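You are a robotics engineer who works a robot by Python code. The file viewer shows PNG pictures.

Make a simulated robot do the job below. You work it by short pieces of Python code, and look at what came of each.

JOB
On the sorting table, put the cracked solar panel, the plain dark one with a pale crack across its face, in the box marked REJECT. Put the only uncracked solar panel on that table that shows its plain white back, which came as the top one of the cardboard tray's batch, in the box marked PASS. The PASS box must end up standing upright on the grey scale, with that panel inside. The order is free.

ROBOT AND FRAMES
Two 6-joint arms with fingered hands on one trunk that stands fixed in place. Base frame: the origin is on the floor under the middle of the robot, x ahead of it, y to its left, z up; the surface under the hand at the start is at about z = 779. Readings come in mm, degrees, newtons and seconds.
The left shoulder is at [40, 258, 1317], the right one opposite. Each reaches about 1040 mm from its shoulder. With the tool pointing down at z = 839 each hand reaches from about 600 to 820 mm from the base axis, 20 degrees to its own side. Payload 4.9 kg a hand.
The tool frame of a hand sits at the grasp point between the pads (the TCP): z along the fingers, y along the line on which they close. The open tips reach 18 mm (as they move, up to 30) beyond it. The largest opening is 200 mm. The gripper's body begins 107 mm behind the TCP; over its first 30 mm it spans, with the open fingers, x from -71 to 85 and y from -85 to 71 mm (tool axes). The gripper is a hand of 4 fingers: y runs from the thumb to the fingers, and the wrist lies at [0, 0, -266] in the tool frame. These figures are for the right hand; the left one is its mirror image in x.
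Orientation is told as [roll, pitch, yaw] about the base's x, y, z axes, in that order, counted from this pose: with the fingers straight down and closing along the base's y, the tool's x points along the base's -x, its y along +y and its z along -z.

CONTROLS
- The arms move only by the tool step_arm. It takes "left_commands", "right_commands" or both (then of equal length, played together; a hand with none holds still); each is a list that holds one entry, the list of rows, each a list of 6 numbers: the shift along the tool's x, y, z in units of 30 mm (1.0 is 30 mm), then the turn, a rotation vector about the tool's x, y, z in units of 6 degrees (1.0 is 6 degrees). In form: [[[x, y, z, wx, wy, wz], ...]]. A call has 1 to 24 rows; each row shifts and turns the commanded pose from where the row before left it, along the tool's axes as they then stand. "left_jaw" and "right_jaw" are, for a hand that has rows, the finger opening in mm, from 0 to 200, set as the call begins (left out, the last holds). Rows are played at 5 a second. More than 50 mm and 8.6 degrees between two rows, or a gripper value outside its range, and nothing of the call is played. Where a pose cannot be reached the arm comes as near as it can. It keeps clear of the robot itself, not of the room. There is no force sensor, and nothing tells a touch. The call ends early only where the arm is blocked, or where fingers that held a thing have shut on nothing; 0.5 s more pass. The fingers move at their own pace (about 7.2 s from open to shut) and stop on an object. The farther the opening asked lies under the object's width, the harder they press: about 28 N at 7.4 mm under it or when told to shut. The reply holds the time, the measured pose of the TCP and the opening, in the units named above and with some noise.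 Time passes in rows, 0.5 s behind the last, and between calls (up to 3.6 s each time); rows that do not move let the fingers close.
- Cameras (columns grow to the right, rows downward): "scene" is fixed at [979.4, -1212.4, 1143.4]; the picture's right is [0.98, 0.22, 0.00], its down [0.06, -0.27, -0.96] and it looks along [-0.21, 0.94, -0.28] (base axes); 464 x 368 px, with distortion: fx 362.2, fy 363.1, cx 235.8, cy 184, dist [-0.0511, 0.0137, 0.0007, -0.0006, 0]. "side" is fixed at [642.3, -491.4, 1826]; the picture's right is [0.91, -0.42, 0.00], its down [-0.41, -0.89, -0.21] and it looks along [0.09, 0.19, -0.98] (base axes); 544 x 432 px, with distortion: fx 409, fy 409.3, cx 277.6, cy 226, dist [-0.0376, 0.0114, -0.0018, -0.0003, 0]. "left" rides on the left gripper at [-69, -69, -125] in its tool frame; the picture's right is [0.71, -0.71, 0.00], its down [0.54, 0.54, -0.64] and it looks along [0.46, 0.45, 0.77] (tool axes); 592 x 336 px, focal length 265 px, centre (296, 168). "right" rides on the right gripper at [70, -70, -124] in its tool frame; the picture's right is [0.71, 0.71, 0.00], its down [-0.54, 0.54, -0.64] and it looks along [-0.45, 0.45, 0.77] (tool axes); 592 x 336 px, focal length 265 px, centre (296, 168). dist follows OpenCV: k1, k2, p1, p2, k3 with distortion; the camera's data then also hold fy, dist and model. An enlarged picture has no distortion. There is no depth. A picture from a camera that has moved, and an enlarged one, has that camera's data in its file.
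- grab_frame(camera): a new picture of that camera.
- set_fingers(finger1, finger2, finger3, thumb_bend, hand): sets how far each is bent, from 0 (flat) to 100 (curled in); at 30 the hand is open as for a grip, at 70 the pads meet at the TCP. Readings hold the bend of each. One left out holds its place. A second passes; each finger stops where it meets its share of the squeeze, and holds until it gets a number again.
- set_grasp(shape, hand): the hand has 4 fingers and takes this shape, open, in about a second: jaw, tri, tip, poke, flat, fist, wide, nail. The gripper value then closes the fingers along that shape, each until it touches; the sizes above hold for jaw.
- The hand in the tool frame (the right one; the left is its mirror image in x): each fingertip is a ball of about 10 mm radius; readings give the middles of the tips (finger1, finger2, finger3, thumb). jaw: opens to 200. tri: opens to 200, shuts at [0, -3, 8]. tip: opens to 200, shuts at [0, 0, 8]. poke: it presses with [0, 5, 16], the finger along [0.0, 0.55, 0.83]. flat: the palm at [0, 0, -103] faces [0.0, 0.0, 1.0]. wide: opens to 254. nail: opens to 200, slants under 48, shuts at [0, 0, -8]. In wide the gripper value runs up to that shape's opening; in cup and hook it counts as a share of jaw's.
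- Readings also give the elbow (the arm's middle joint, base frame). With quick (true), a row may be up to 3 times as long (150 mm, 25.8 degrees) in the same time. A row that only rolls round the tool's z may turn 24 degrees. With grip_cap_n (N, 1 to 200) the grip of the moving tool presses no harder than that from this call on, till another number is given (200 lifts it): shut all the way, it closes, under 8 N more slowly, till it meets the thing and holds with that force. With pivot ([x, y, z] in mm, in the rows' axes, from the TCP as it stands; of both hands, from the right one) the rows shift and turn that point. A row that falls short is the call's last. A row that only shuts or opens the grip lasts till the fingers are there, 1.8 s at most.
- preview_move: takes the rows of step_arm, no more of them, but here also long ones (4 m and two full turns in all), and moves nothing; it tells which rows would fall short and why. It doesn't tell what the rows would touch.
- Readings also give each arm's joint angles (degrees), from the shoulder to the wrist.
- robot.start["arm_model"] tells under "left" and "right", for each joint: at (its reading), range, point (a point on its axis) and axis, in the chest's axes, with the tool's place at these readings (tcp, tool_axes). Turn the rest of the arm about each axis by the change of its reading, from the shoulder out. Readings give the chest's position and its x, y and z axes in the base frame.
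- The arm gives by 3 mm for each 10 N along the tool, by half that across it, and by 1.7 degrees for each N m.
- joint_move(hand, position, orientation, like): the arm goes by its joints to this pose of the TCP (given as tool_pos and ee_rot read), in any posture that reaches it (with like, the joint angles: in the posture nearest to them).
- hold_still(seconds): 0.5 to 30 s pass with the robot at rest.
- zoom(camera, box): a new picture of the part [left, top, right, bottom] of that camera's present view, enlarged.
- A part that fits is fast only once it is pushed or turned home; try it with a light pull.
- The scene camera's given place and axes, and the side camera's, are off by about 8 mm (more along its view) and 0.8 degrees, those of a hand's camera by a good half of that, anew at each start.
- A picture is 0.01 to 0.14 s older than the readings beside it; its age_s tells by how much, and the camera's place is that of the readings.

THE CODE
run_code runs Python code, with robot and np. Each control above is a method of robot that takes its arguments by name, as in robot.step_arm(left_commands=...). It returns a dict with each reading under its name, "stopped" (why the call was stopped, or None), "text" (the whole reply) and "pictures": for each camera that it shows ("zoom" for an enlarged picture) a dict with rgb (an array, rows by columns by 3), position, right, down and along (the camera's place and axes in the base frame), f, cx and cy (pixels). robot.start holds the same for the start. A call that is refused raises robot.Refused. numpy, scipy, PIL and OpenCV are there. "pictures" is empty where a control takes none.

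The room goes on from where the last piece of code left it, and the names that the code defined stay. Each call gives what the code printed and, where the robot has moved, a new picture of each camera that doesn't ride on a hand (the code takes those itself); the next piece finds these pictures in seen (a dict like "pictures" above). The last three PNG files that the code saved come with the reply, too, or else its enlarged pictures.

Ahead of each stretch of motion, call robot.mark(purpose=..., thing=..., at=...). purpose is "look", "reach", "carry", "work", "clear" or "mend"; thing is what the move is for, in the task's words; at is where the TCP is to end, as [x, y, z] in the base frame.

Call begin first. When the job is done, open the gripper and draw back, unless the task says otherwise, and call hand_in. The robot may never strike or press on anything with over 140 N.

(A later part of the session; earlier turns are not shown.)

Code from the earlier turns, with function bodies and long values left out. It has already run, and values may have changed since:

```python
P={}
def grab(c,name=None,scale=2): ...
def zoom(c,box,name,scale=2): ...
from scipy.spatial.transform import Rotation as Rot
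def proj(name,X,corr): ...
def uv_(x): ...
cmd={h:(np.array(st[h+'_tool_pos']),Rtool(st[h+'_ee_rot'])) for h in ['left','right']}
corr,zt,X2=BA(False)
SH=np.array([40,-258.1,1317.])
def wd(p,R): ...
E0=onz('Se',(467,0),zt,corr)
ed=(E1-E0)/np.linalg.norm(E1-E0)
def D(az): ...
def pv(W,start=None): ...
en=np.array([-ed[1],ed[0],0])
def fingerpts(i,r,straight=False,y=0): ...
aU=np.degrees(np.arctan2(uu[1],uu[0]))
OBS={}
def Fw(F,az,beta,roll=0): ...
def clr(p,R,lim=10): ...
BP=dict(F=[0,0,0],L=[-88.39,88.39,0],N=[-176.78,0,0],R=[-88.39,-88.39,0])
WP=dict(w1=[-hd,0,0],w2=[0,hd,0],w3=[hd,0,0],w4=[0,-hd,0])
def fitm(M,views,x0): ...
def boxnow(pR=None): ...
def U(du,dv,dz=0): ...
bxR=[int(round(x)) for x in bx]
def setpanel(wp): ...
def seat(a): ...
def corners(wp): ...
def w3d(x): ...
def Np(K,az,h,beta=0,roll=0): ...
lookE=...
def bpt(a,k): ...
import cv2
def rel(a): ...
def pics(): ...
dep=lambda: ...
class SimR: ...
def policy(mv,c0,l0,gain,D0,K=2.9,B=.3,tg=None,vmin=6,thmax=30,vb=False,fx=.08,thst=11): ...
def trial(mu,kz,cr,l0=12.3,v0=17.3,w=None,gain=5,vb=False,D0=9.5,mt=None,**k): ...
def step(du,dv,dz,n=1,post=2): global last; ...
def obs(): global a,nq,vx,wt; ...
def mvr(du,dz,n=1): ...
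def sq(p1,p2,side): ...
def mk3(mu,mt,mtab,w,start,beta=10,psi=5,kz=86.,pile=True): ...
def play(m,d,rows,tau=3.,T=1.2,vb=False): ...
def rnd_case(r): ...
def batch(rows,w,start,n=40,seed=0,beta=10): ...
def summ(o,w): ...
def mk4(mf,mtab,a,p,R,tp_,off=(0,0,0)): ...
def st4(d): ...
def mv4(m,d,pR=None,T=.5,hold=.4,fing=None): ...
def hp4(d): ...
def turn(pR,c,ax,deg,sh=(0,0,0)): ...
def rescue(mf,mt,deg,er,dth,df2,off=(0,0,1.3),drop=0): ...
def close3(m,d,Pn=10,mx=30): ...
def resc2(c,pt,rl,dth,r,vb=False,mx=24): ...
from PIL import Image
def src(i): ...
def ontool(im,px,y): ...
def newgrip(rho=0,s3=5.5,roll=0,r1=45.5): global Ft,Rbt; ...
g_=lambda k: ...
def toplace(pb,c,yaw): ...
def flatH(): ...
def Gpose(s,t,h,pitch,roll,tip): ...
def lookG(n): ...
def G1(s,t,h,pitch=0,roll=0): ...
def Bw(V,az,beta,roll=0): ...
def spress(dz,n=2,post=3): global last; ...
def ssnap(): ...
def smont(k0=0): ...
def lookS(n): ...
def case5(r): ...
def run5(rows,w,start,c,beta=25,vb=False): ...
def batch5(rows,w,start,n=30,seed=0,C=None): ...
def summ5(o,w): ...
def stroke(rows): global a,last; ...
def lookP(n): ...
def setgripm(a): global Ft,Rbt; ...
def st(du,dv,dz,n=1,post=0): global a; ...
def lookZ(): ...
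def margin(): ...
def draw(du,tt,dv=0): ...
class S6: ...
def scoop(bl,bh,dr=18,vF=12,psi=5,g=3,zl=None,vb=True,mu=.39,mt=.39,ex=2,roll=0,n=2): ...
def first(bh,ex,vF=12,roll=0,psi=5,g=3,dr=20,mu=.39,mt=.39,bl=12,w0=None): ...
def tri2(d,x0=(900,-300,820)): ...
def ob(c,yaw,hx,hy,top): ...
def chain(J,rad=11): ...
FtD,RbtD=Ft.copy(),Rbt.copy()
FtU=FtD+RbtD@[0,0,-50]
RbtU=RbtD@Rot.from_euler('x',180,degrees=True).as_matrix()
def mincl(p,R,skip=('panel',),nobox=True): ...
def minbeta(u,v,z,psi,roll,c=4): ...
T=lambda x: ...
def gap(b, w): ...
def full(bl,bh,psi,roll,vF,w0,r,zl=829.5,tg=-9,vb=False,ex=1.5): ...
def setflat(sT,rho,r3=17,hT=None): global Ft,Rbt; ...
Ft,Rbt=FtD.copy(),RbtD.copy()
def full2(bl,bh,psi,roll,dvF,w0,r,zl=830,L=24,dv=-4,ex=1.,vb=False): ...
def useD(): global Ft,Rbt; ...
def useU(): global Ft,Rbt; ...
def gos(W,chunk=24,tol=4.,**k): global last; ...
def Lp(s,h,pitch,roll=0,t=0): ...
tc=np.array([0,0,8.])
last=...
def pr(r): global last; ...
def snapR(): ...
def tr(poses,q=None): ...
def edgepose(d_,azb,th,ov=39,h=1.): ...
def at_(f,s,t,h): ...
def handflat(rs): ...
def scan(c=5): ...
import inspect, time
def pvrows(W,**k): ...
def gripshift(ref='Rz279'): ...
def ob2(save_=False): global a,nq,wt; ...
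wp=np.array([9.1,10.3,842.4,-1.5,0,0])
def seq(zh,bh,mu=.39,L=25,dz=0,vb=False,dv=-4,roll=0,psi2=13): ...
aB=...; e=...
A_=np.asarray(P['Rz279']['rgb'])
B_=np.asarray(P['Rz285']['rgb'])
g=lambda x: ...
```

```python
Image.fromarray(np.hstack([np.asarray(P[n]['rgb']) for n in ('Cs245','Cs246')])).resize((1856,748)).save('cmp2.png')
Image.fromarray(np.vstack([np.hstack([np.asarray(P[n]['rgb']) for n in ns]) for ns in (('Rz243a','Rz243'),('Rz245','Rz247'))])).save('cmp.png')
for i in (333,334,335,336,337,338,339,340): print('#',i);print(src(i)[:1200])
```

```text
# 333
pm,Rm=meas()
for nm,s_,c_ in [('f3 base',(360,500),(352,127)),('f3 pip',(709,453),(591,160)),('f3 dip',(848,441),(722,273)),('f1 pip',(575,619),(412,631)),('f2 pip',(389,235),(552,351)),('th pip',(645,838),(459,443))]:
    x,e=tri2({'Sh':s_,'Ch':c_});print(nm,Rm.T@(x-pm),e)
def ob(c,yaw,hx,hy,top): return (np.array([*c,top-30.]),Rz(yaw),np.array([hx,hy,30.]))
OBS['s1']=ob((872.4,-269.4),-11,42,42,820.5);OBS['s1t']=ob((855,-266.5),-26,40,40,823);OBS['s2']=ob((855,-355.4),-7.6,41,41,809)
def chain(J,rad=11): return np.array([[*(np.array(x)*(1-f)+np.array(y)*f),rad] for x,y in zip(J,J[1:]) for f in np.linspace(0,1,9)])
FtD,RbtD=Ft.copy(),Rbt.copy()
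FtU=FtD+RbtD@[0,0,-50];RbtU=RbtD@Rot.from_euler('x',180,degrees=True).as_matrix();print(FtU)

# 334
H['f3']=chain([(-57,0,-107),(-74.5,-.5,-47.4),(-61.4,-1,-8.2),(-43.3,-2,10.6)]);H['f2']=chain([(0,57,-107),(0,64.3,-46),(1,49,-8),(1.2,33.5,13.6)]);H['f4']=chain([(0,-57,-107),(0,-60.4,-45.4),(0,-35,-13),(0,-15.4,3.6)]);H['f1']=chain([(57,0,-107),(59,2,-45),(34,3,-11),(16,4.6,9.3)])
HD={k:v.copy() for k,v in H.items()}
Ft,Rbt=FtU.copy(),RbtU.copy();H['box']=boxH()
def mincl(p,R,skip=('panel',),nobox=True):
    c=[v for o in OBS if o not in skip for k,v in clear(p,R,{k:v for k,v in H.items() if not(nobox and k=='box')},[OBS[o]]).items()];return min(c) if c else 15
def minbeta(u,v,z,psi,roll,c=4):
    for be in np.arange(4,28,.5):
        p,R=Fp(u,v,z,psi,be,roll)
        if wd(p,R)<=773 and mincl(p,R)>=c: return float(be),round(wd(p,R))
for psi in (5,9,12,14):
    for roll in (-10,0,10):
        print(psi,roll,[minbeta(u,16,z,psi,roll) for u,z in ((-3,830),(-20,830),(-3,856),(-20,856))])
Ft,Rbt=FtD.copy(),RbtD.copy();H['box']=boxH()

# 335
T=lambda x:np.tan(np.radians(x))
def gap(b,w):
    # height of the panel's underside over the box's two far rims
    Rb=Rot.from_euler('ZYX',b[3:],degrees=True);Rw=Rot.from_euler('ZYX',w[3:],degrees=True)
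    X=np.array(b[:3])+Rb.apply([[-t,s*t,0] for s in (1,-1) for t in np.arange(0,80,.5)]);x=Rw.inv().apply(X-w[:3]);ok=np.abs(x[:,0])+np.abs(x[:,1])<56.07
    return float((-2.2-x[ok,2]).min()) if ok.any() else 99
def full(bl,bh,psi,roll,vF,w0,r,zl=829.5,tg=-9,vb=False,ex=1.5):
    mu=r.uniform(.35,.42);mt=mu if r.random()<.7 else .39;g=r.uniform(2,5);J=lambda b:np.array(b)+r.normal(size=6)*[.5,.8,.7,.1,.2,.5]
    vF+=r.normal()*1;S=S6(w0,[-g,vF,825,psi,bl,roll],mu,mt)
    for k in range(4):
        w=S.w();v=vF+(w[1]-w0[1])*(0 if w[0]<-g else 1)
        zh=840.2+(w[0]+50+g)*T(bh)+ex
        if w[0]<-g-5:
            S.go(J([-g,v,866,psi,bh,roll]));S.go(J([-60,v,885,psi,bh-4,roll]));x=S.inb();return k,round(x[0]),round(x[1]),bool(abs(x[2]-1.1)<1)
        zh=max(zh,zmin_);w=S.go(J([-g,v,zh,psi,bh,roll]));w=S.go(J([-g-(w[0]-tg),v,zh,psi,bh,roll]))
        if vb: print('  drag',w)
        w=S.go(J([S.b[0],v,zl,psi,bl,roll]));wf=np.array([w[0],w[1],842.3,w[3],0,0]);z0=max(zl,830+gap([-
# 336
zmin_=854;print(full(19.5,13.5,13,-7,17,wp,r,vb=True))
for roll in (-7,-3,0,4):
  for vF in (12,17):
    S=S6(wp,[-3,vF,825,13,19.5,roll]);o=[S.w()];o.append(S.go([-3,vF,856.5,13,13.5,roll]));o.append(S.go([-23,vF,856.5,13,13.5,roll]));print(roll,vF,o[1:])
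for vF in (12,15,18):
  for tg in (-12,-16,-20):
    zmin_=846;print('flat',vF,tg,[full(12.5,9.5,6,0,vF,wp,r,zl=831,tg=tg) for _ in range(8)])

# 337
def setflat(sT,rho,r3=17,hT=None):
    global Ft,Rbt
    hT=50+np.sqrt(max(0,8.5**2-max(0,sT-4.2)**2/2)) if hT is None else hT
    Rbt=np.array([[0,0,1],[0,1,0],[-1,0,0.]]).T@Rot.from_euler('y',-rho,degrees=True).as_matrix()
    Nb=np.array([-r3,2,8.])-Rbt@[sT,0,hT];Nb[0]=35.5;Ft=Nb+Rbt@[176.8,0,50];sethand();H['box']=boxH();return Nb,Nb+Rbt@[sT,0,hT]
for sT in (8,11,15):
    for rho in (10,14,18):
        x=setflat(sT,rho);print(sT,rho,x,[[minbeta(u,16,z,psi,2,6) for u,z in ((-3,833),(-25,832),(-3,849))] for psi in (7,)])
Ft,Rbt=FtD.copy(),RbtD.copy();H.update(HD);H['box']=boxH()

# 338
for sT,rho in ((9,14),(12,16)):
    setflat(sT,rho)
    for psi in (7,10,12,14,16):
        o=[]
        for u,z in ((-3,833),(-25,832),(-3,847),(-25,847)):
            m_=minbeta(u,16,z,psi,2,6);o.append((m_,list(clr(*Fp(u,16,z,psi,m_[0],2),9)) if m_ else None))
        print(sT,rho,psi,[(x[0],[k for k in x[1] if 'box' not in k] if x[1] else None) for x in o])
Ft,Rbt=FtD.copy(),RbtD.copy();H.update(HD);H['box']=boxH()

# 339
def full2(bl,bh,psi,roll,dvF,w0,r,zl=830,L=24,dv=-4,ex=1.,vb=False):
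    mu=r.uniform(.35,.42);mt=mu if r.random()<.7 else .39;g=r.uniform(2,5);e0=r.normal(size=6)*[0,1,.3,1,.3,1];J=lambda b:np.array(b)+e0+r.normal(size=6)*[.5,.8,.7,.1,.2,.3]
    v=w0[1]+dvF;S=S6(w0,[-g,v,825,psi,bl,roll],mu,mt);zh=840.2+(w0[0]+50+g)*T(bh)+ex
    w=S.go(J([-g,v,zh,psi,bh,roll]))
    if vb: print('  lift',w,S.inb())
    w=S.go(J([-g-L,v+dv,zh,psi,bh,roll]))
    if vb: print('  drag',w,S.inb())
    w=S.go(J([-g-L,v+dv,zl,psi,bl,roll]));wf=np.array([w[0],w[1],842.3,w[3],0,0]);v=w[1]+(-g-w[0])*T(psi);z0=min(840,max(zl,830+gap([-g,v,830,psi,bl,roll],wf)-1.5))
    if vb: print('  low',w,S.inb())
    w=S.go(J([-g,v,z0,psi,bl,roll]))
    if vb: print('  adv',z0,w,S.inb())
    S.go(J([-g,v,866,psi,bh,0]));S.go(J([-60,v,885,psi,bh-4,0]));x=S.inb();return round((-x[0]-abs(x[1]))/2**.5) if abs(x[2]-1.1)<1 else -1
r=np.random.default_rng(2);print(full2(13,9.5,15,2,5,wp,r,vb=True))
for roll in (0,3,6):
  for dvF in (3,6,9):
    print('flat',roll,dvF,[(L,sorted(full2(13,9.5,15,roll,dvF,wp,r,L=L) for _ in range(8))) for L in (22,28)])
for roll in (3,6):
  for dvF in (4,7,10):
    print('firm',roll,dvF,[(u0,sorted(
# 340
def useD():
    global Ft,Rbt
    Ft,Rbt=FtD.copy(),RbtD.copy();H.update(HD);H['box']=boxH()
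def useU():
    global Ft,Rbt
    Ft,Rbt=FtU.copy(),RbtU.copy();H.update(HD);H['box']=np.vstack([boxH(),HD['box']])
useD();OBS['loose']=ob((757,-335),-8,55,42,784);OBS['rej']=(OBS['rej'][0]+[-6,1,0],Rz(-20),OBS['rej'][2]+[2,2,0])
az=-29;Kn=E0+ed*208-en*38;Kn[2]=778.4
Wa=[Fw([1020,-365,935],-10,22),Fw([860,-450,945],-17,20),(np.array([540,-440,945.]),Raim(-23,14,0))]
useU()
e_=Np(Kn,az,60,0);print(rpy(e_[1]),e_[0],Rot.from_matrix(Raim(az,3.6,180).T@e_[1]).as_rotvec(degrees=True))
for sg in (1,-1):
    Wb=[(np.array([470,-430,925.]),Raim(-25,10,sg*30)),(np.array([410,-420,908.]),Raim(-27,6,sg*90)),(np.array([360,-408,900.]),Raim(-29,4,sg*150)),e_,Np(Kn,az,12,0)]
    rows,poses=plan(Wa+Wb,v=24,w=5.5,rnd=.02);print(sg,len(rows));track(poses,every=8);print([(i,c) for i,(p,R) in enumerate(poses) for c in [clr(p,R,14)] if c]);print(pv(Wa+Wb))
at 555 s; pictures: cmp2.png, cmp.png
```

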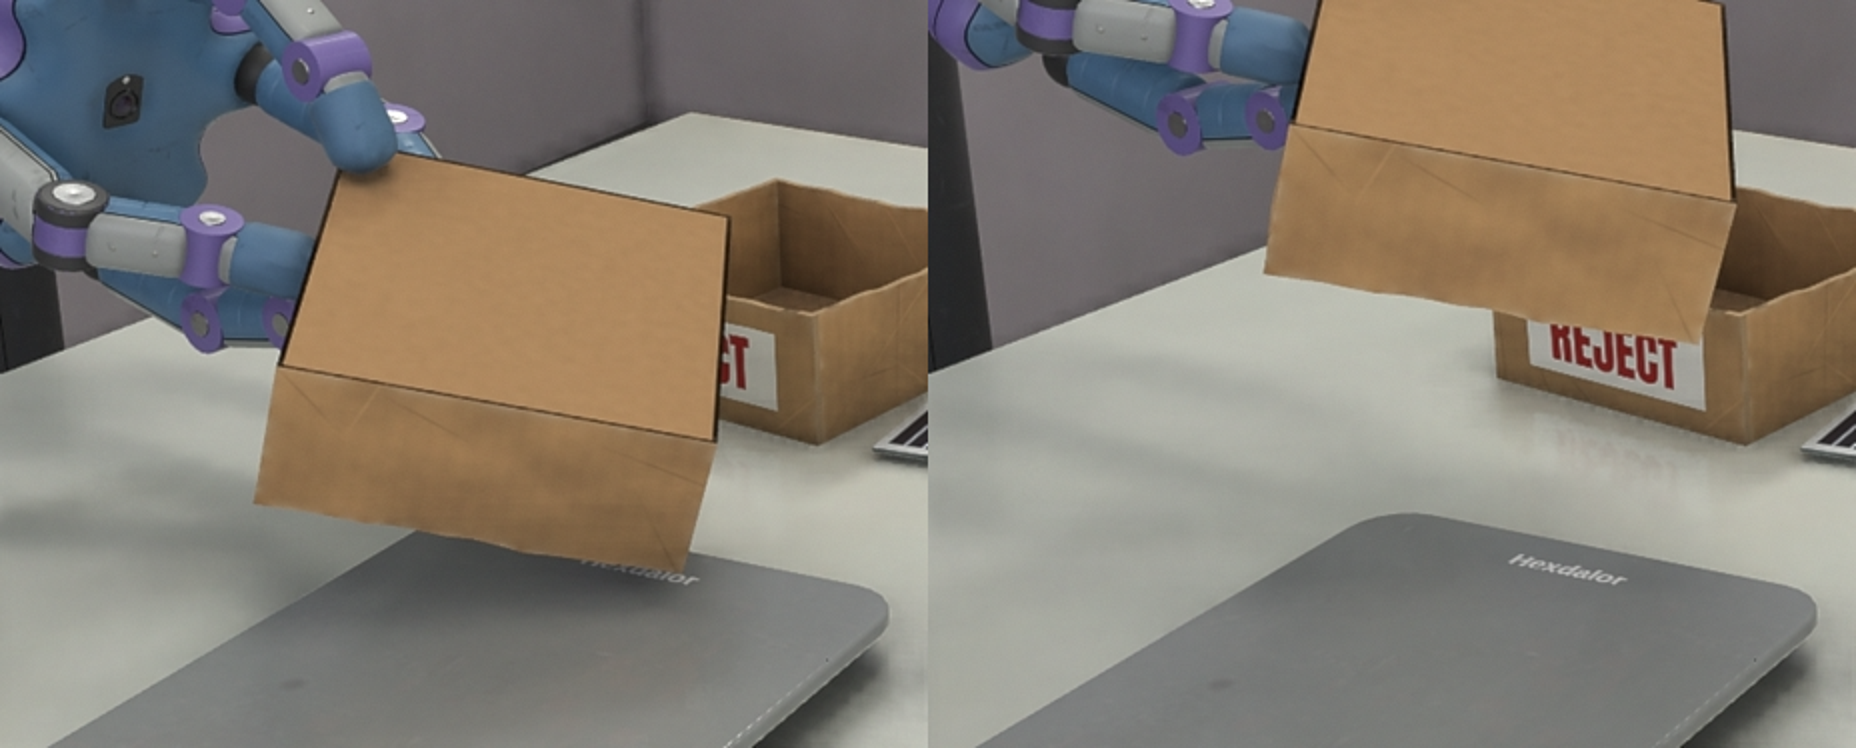

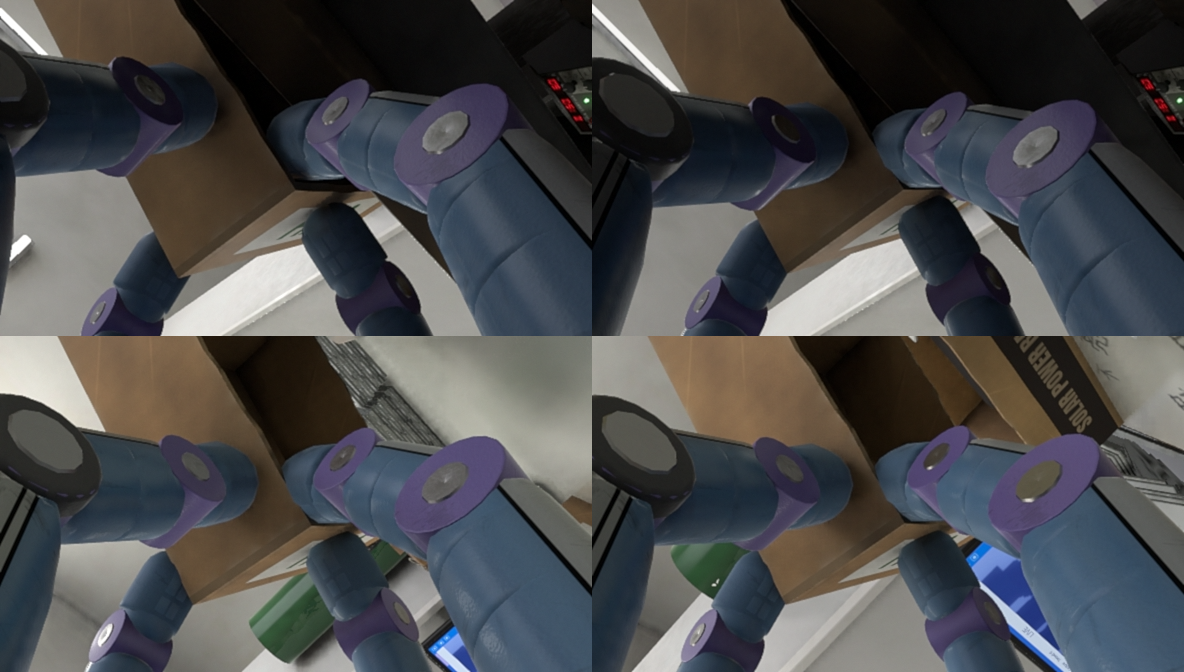

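```python
FtA,RbtA=Ft.copy(),Rbt.copy()
setgripm(aB);print(boxnow(cmd['right']),uv_(OBS['q'][0]),OBS['q'][2],np.degrees(np.arctan2(OBS['q'][1][1,0],OBS['q'][1][0,0]))-aU)
pc,Rc_=cmd['right']
for d in ((0,0,0),(-3,-8,1.5),(-8,-18,2),(-16,-28,2),(-26,-36,3),(-30,-40,12)):
    x=(pc+U(*d),Rc_);b=boxnow(x);print(d,b,clr(*x,14),round(gap(b,wp),1),round(wd(*x),1))
```

```text
[ -2.5  12.6 826.6   9.2  17.   -1.1] [-77.6  47.4 754.8] [41 41 30] 31.620695672103672
(0, 0, 0) [ -2.5  12.6 826.6   9.2  17.   -1.1] {'q/box': -0.3, 's1/f1': 8.4, 'tab/box': 0.4, 'tray/box': 2.5, 'panel/box': 5.4, 's1t/f1': 13.9} 6.2 770.1
(-3, -8, 1.5) [ -5.5   4.6 828.1   9.2  17.   -1.1] {'q/box': 1.7, 's1/f1': 13.3, 'tab/box': 1.9, 'tray/box': 5.5, 'panel/box': 4.4} 5.4 766.1
(-8, -18, 2) [-10.5  -5.4 828.6   9.2  17.   -1.1] {'q/box': 3.6, 'tab/box': 2.4, 'tray/box': 11.8, 'panel/box': 3.2} 4.3 760.6
(-16, -28, 2) [-18.5 -15.4 828.6   9.2  17.   -1.1] {'q/box': 4.3, 'tab/box': 2.4, 'panel/box': 5.7} 9.5 752.8
(-26, -36, 3) [-28.5 -23.4 829.6   9.2  17.   -1.1] {'q/box': 5.6, 's2/f1': 12.1, 'tab/box': 3.4} 99 743.1
(-30, -40, 12) [-32.5 -27.4 838.6   9.2  17.   -1.1] {'tab/box': 12.4} 99 735.2
at 555 s; pictures: none, as the robot has not moved
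```

```python
W=[(pc+U(*d),Rc_) for d in ((-3,-8,1.5),(-8,-18,2),(-16,-28,3),(-27,-37,8),(-30,-40,16))]
robot.mark(purpose='mend',thing='PASS box, draw it out from under the panel to firm the grip',at=[float(x) for x in W[-1][0]])
gos(W,v=7,w=1,tol=6)
def lookB(n):
    zoom('side',[335,160,445,248],'Sp%d'%n);zoom('scene',[270,165,380,253],'Cp%d'%n);zoom('right',bxR,'Rz%d'%n);a=boxnow();print(a)
    for m in ('Sp%d'%n,'Cp%d'%n): print(m,{k:proj(m,bpt(a,k),corr).round().tolist() for k in BP})
lookB(287)
```

```text
t 557.3 stop None pos [928.7, -364.5, 876.5] rot [-11.4, -64.5, 11.0] gap 34.2 bend [55.0, 63.0, 65.0, 64.0]
  q [38.5, 8.6, 0.0, 47.1, 23.8, -24.7, -101.0] tips [[36.9, 4.7, 19.8], [-0.4, 28.0, 7.9], [-23.2, 0.8, 7.3], [-0.3, -25.2, 8.8]]
  cmd [ 928.7 -363.6  875.5] [-11.2 -64.3  10.9]
   ["right joints allow a turn about the tool's z of: [270.0, -70.0]"]
Sp287 (435, 544, 3) 2001.6 -281.1 325.1
Cp287 (374, 464, 3) 1508.3 -142.8 82.1
Rz287 (336, 592, 3) 523.0 258.5 233.1
[-32.1 -28.7 844.2   9.1  16.8  -1.1]
Sp287 {'F': [910.0, 329.0], 'L': [484.0, 117.0], 'N': [355.0, 525.0], 'R': [805.0, 743.0], 'Fb': [801.0, 405.0], 'Lb': [391.0, 202.0], 'Nb': [264.0, 597.0], 'Rb': [695.0, 804.0]}
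Cp287 {'F': [759.0, 376.0], 'L': [468.0, 185.0], 'N': [172.0, 159.0], 'R': [451.0, 364.0], 'Fb': [690.0, 527.0], 'Lb': [411.0, 324.0], 'Nb': [116.0, 309.0], 'Rb': [383.0, 528.0]}
at 558 s; pictures: scene, side, Sp287.png, Cp287.png, Rz287.png
```

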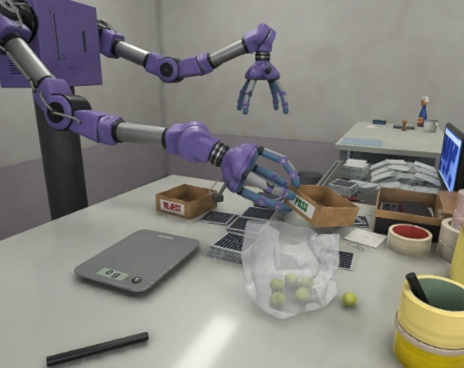

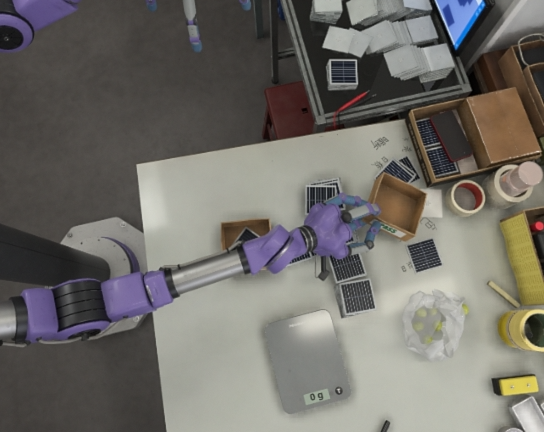

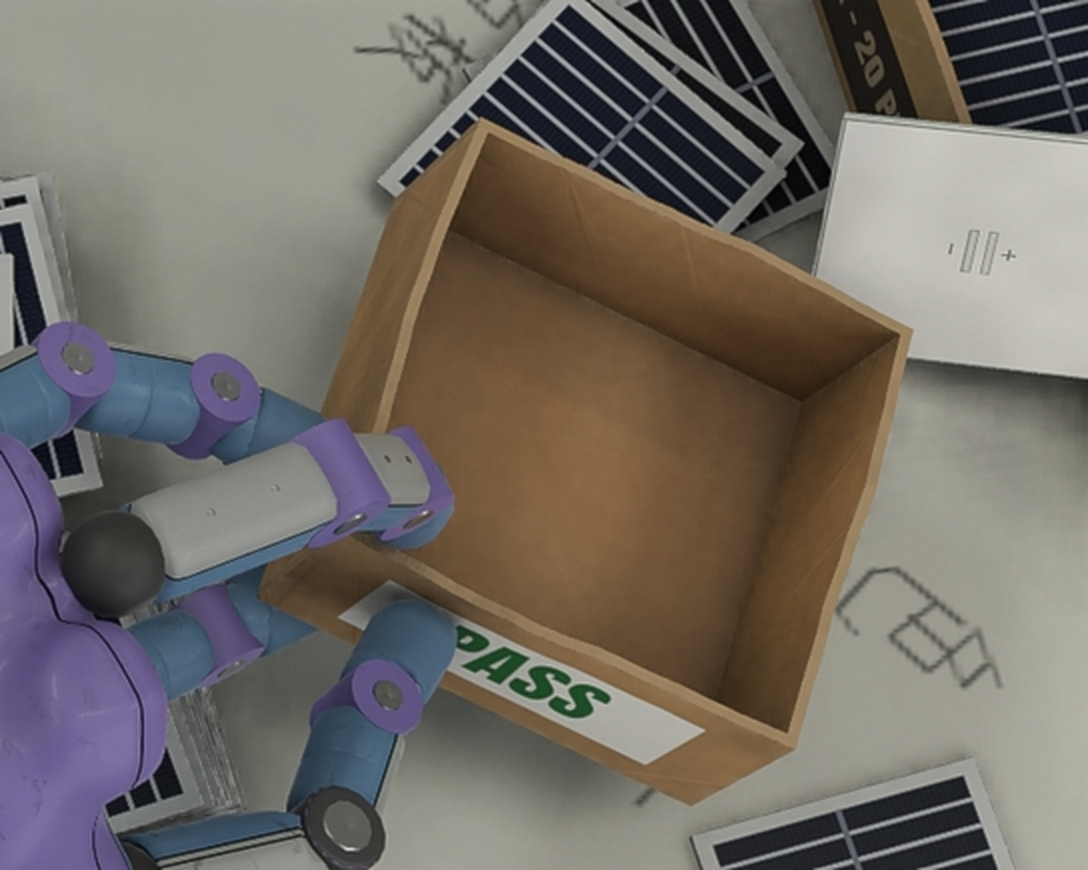

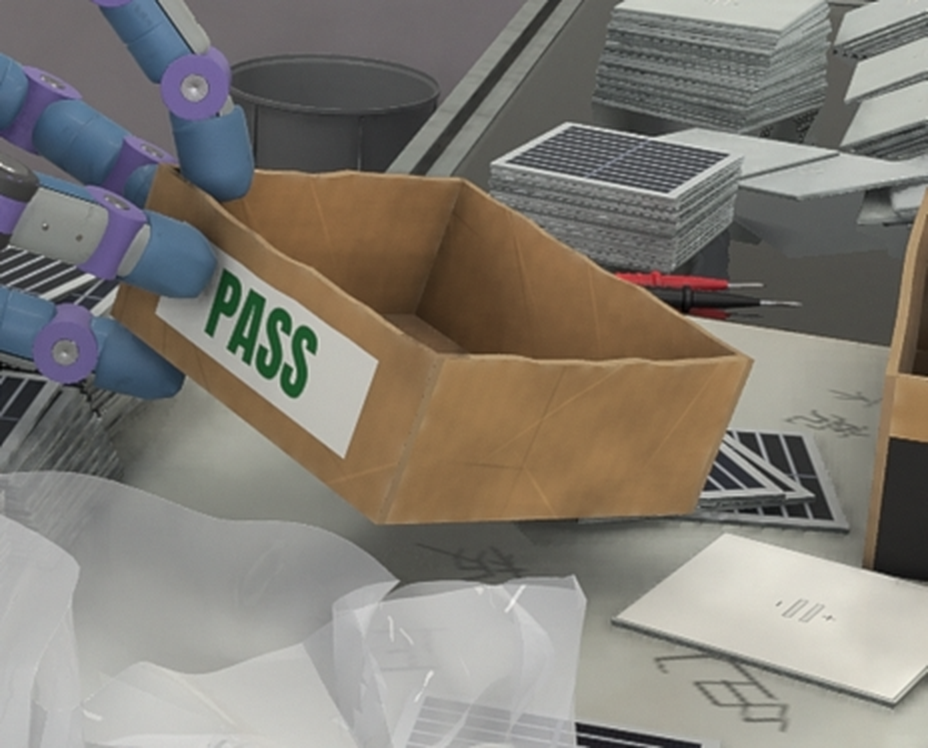

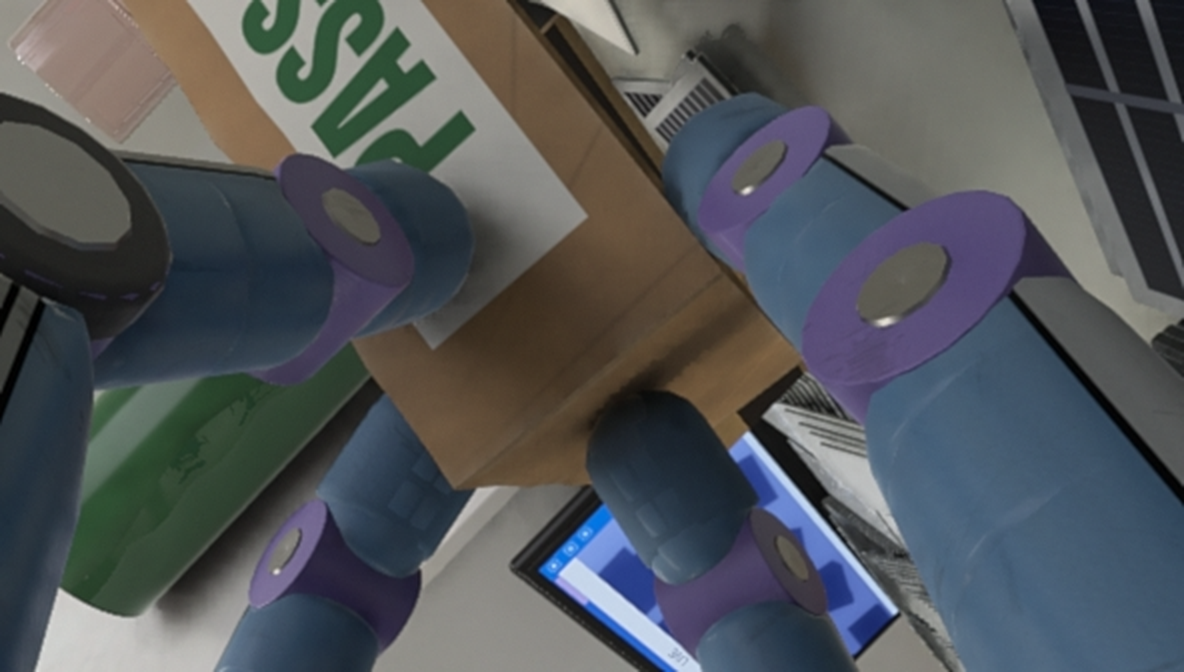

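```python
zoom('side',[385,160,495,248],'Sw288');zoom('scene',[325,200,415,272],'Cw288');grab('right','R288')
```

```text
Sw288 (435, 544, 3) 1984.9 -522.7 324.2
Cw288 (374, 464, 3) 1818.3 -449.6 -76.9
at 558 s; pictures: Sw288.png, Cw288.png, R288.png
```

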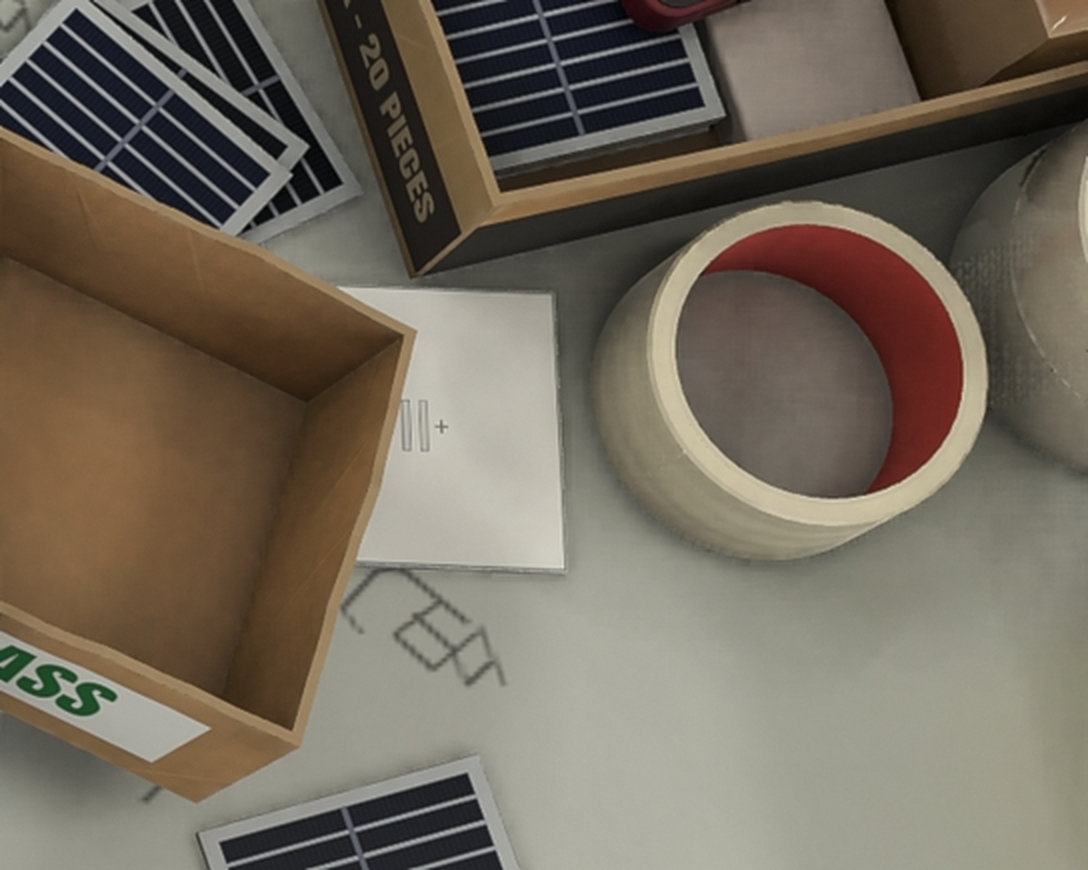

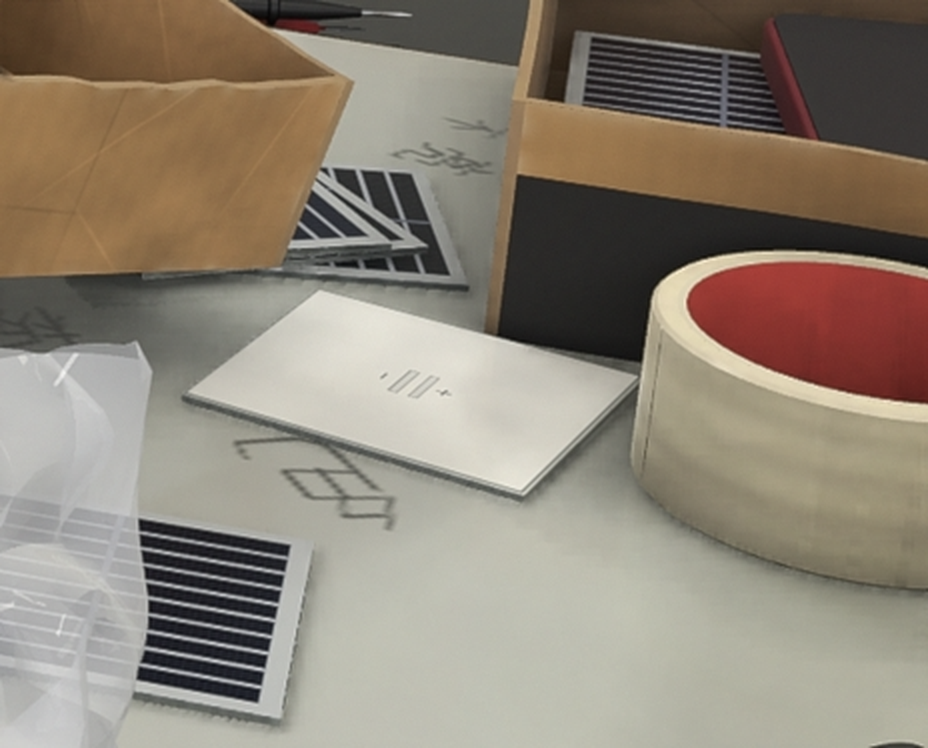

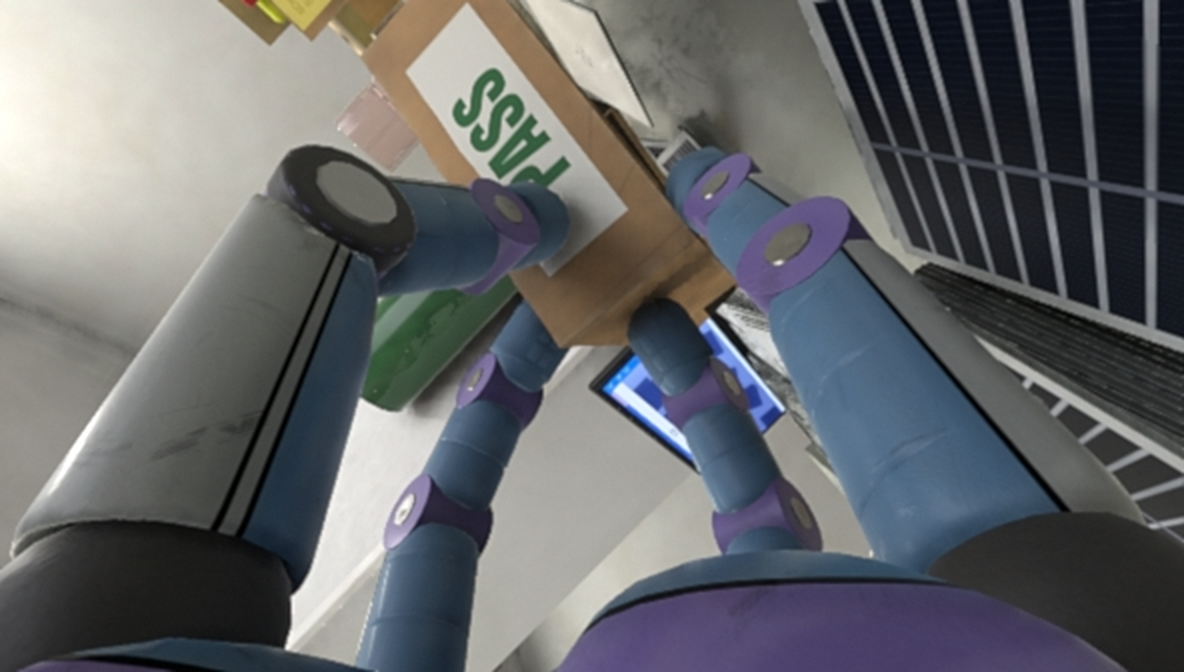

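```python
wp,e=fitm(WP,{'Cw288':dict(w2=(321,290),w1=(183,396),w4=(522,492),w3=(641,375)),'Sw288':dict(w3=(556,291),w4=(566,571))},[-9,-43,781,30,0,0]);print(wp,e)
Cw=np.array([w3d(c) for c in corners(wp)]);print(w3d(wp[:3]),np.linalg.norm(w3d(wp[:3])-SH));print(Cw,np.linalg.norm(Cw-SH,axis=1))
aC,e=fitm(BP,{'Sp287':dict(F=(913,330),L=(481,118),R=(795,750),Lb=(391,202),Nb=(258,598),Rb=(692,805)),'Cp287':dict(F=(753,358),L=(462,177),R=(441,354),N=(160,165),Fb=(695,513),Rb=(377,524))},boxnow());print(aC,e);seat(aC);rel(aC);setgripm(aC)
Wr=np.array([0,0,265.8])
print('now',Ft+Rbt@[0,0,-50],np.linalg.norm(Ft+Rbt@[0,0,-50]+Wr),'A',np.linalg.norm(FtA+RbtA@[0,0,-50]+Wr))
print('firm plate corner',FtD,np.linalg.norm(FtD+Wr),'rim corner',FtU,np.linalg.norm(FtU+Wr))
print('firm N,Nb',FtU+RbtU@BP['N'],FtU+RbtU@BP['Nb'],Rot.from_matrix(np.array([[0,0,1],[0,1,0],[-1,0,0.]])@RbtD).as_euler('ZYX',degrees=True))
Nn=FtU+RbtU@BP['N'];print([(np.array(x)-Nn)@RbtU for x in ((16,4.6,9.3),(1.2,33.5,13.6),(-43.3,-2,10.6),(0,-15.4,3.6))])
zoom('side',[270,110,490,285],'Sw289',2)
```

```text
[-12.3 -40.9 780.1  28.9  -0.8  -0.3] 2.3
[1119.1 -385.1  780.1] 1211.9141592314154
[[1065.5 -401.8  779.4]
 [1102.4 -331.5  779.9]
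 [1172.6 -368.4  780.9]
 [1135.7 -438.6  780.4]] [1166.8 1192.7 1257.9 1233.4]
[-33.6 -29.9 849.7   8.7  14.4  -1. ] 2.5
[array([ 16.3,  -0.8, -56.9]), array([ 10.4,  25.3, -20. ]), array([15. ,  0.1,  4.6]), array([ 13.4, -27.7, -16. ])] side gaps [np.float64(0.5032331053398682), np.float64(0.13644971201680534)]
N,Nb in tool [array([-16. ,   1.6,  -6.6]), array([33. ,  5.6,  2.6])] yaw,-rho,roll [ -2.3 -10.4   5. ]
now [  1.   -1.3 176.3] 442.10767916059467 A 442.6536086043677
firm plate corner [-26.2  -0.  174.2] 440.73356698384174 rim corner [ 23.7   1.  171. ] 437.4893567061646
firm N,Nb [12.6  5.6 -5.3] [-37.3   4.6  -2.2] [-1.5  3.6  1.1]
[array([14.8,  0.7,  2.4]), array([ 17.4, -28.6, -12. ]), array([ 12.6,   6.1, -57. ]), array([  8.7,  20.5, -13.6])]
Sw289 (435, 544, 3) 1000.4 18.4 287.3
at 558 s; pictures: Sw289.png
```

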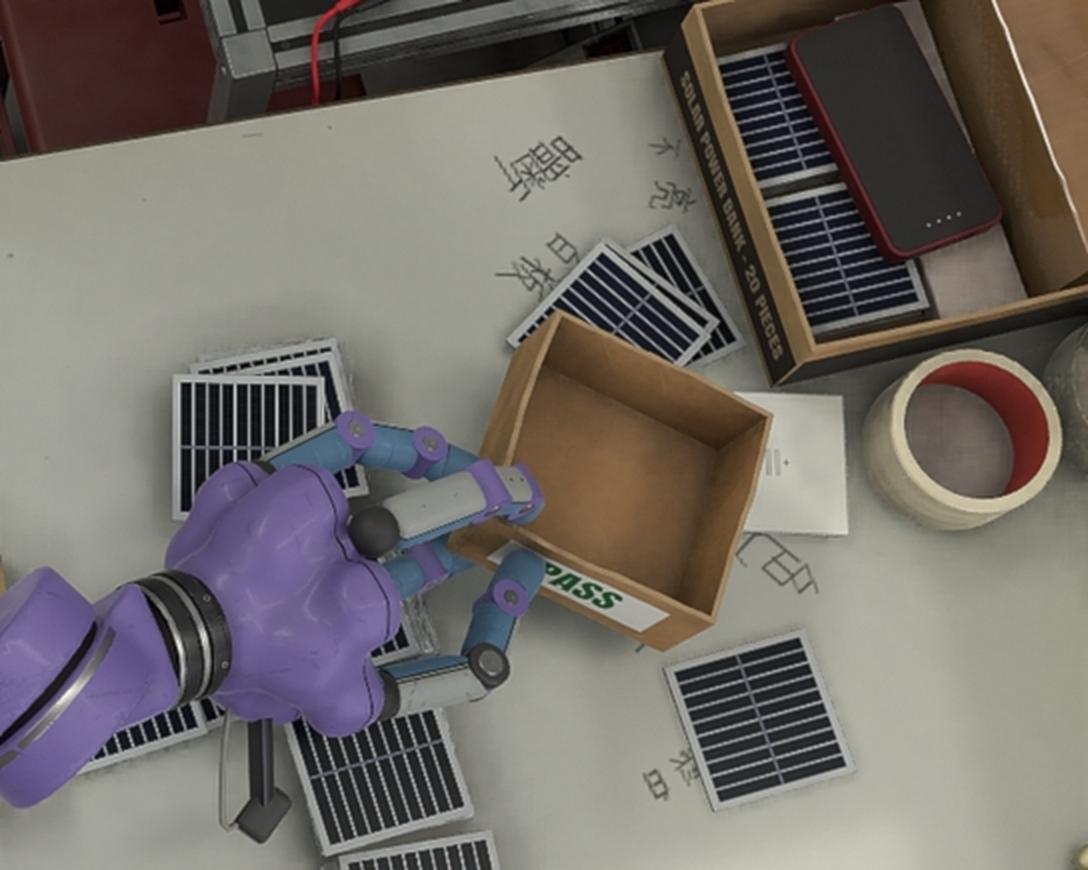

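```python
setpanel(wp)
az=-30;Kn=E0+ed*210-en*38;Kn[2]=778.4
Wa=[Fw([1080,-378,905],-3,10),Fw([1010,-388,965],-5,4),Fw([860,-410,995],-10,0),Fw([680,-452,960],-18,-2)]
Wb=[Fw([540,-476,905],-25,-1),Np(Kn+12*D(az),az,36,0,0),Np(Kn,az,14,0.5,0)]
t_,poses=pvrows(Wa+Wb,v=20,w=1.8);print(t_,len(poses));Q,e=tr(poses)
for (p,R),q in list(zip(poses,Q))[::2]: print(p,q,clr(p,R,12))
for x in (Np(Kn,az,2,0.5,0),Gpose(9,0,37,3.6,0,tc)): print(x[0],pv([poses[8],poses[16],poses[24],poses[30],poses[-4],poses[-1],x]))
Kc=Kn.copy()
for x in (Gpose(12,0,37,3.6,0,tc),Gpose(12,0,25,3.6,0,tc),Gpose(16,0,80,3.6,0,tc)): print(x[0],pv([poses[8],poses[16],poses[24],poses[30],poses[-4],poses[-1],x]),tr([x],Q[-1]))
```

```text
every row is in reach 38
[ 925.1 -364.7  881.8] [  37.4    8.8    0.    49.5   23.8  -25.6 -100. ] {}
[ 907.7 -369.4  908.3] [ 32.2   9.9   0.   59.5  23.1 -27.7 -96. ] {}
[ 880.3 -372.9  932.9] [ 26.2  11.2   0.   70.2  20.8 -29.2 -90.5] {}
[ 846.8 -375.   951.4] [ 19.9  12.4   0.   80.   17.  -30.1 -84.3] {}
[ 810.  -376.9  962.5] [ 13.7  13.7   0.   88.7  12.5 -31.  -77.6] {}
[ 771.4 -378.8  968.2] [  7.5  15.1   0.   96.4   7.6 -31.9 -70.5] {}
[ 732.5 -380.7  972.7] [  1.3  16.7   0.  103.3   2.1 -32.6 -63.1] {}
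[ 693.7 -383.   974.5] [ -4.8  18.4   0.  109.4  -4.3 -33.  -55. ] {}
[ 655.4 -386.4  969.8] [-11.1  20.    0.  114.2 -12.  -33.1 -45.9] {}
[ 617.3 -390.4  961.4] [-17.4  21.3   0.  118.1 -20.9 -33.2 -36.1] {}
[ 579.3 -394.5  952.4] [-23.7  22.5   0.  121.3 -30.3 -33.8 -25.7] {}
[ 541.4 -398.4  943.1] [-30.   23.2   0.  123.9 -39.9 -34.8 -15.2] {}
[ 504.  -401.3  931.9] [-35.9  23.    0.  125.8 -49.  -35.9  -5.8] {}
[ 467.2 -402.9  918.4] [-41.4  21.4   0.  126.9 -57.7 -36.8   2.2] {}
[ 430.6 -403.9  904.2] [-46.5  19.    0.  127.4 -66.4 -37.4   9.9] {}
[ 394.4 -403.7  889.3] [-51.1  15.6   0.  127.2 -75.7 -37.6  17.5] {}
[ 359.5 -399.2  872.9] [-54.8  10.3   0.  126.2 -86.2 -37.   24.9] {}
[ 327.3 -391.3  853.5] [-57.6   4.3   0.  124.2 -97.6 -36.4  33.1] {}
[ 304.7 -383.7  831.3] [ -58.7    0.4    0.   121.1 -106.5  -36.7   40.7] {'tab/f1': 11.1}
[ 300.1 -381.9  813.6] every row is in reach
[ 300.2 -372.7  815.9] every row is in reach
[ 301.5 -379.5  815.9] every row is in reach (array([[ -54.7,   -2.6,    0. ,  112.1, -120.7,  -46.1,   62.5]]), np.float64(7.104361366879512e-13))
[ 301.5 -379.5  803.9] every row is in reach (array([[ -53.6,   -2.4,    0. ,  109.8, -121.2,  -47.2,   64. ]]), np.float64(3.008600104060874e-13))
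[ 305.  -381.5  858.9] every row is in reach (array([[ -58.2,   -2.6,    0. ,  120. , -117.6,  -42.6,   56.3]]), np.float64(6.621484504036171e-13))
at 558 s; pictures: scene, side
```

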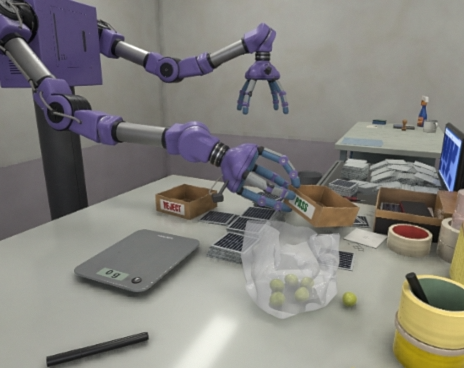

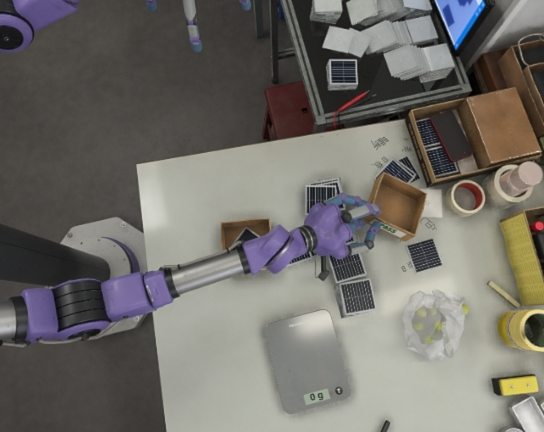

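```python
robot.mark(purpose='mend',thing='PASS box, back to the table edge for a firm grip',at=[float(x) for x in Np(Kn,az,2,0.5,0)[0]])
gos(Wa+Wb,v=20,w=1.8,chunk=19,tol=7)
zoom('side',[290,130,490,290],'Sw290');lookE(290);a=boxnow()
for m in ('Sp290','Cp290'): print(m,{k:proj(m,bpt(a,k),corr).round().tolist() for k in BP})
```

```text
t 562.3 stop None pos [617.7, -391.3, 961.5] rot [-25.9, -79.1, 14.4] gap 34.2 bend [55.0, 63.0, 65.0, 64.0]
  q [-17.4, 21.4, 0.0, 118.0, -20.8, -33.3, -36.2] tips [[36.9, 4.7, 19.8], [-0.4, 28.0, 7.9], [-23.2, 0.8, 7.3], [-0.3, -25.2, 8.8]]
  cmd [ 617.3 -390.4  961.4] [-25.5 -79.2  14. ]
   ["right joints allow a turn about the tool's z of: [200.0, -130.0]"]
t 566.5 stop None pos [300.4, -381.5, 824.4] rot [-23.8, -78.1, -4.2] gap 34.2 bend [55.0, 63.0, 65.0, 64.0]
  q [-58.6, -0.2, 0.0, 119.8, -108.9, -37.1, 42.9] tips [[36.9, 4.7, 19.8], [-0.4, 28.0, 7.9], [-23.2, 0.8, 7.3], [-0.3, -25.2, 8.8]]
  cmd [ 300.1 -381.9  825.6] [-22.5 -78.   -5.7]
   ["right joints allow a turn about the tool's z of: [130.0, -210.0]"]
Sw290 (435, 544, 3) 1099.2 -33.5 260.2
Rz290 (336, 592, 3) 523.0 258.5 233.1
Sp290 (435, 544, 3) 1663.6 714.0 -199.7
Cp290 (374, 464, 3) 1356.6 861.5 97.7
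Sp290 {'F': [836.0, 544.0], 'L': [575.0, 207.0], 'N': [230.0, 490.0], 'R': [488.0, 840.0], 'Fb': [865.0, 535.0], 'Lb': [616.0, 214.0], 'Nb': [288.0, 483.0], 'Rb': [534.0, 815.0]}
Cp290 {'F': [656.0, 339.0], 'L': [766.0, 227.0], 'N': [430.0, 229.0], 'R': [275.0, 341.0], 'Fb': [671.0, 478.0], 'Lb': [778.0, 351.0], 'Nb': [447.0, 353.0], 'Rb': [296.0, 481.0]}
at 566 s; pictures: scene, side, Rz290.png, Sp290.png, Cp290.png
```

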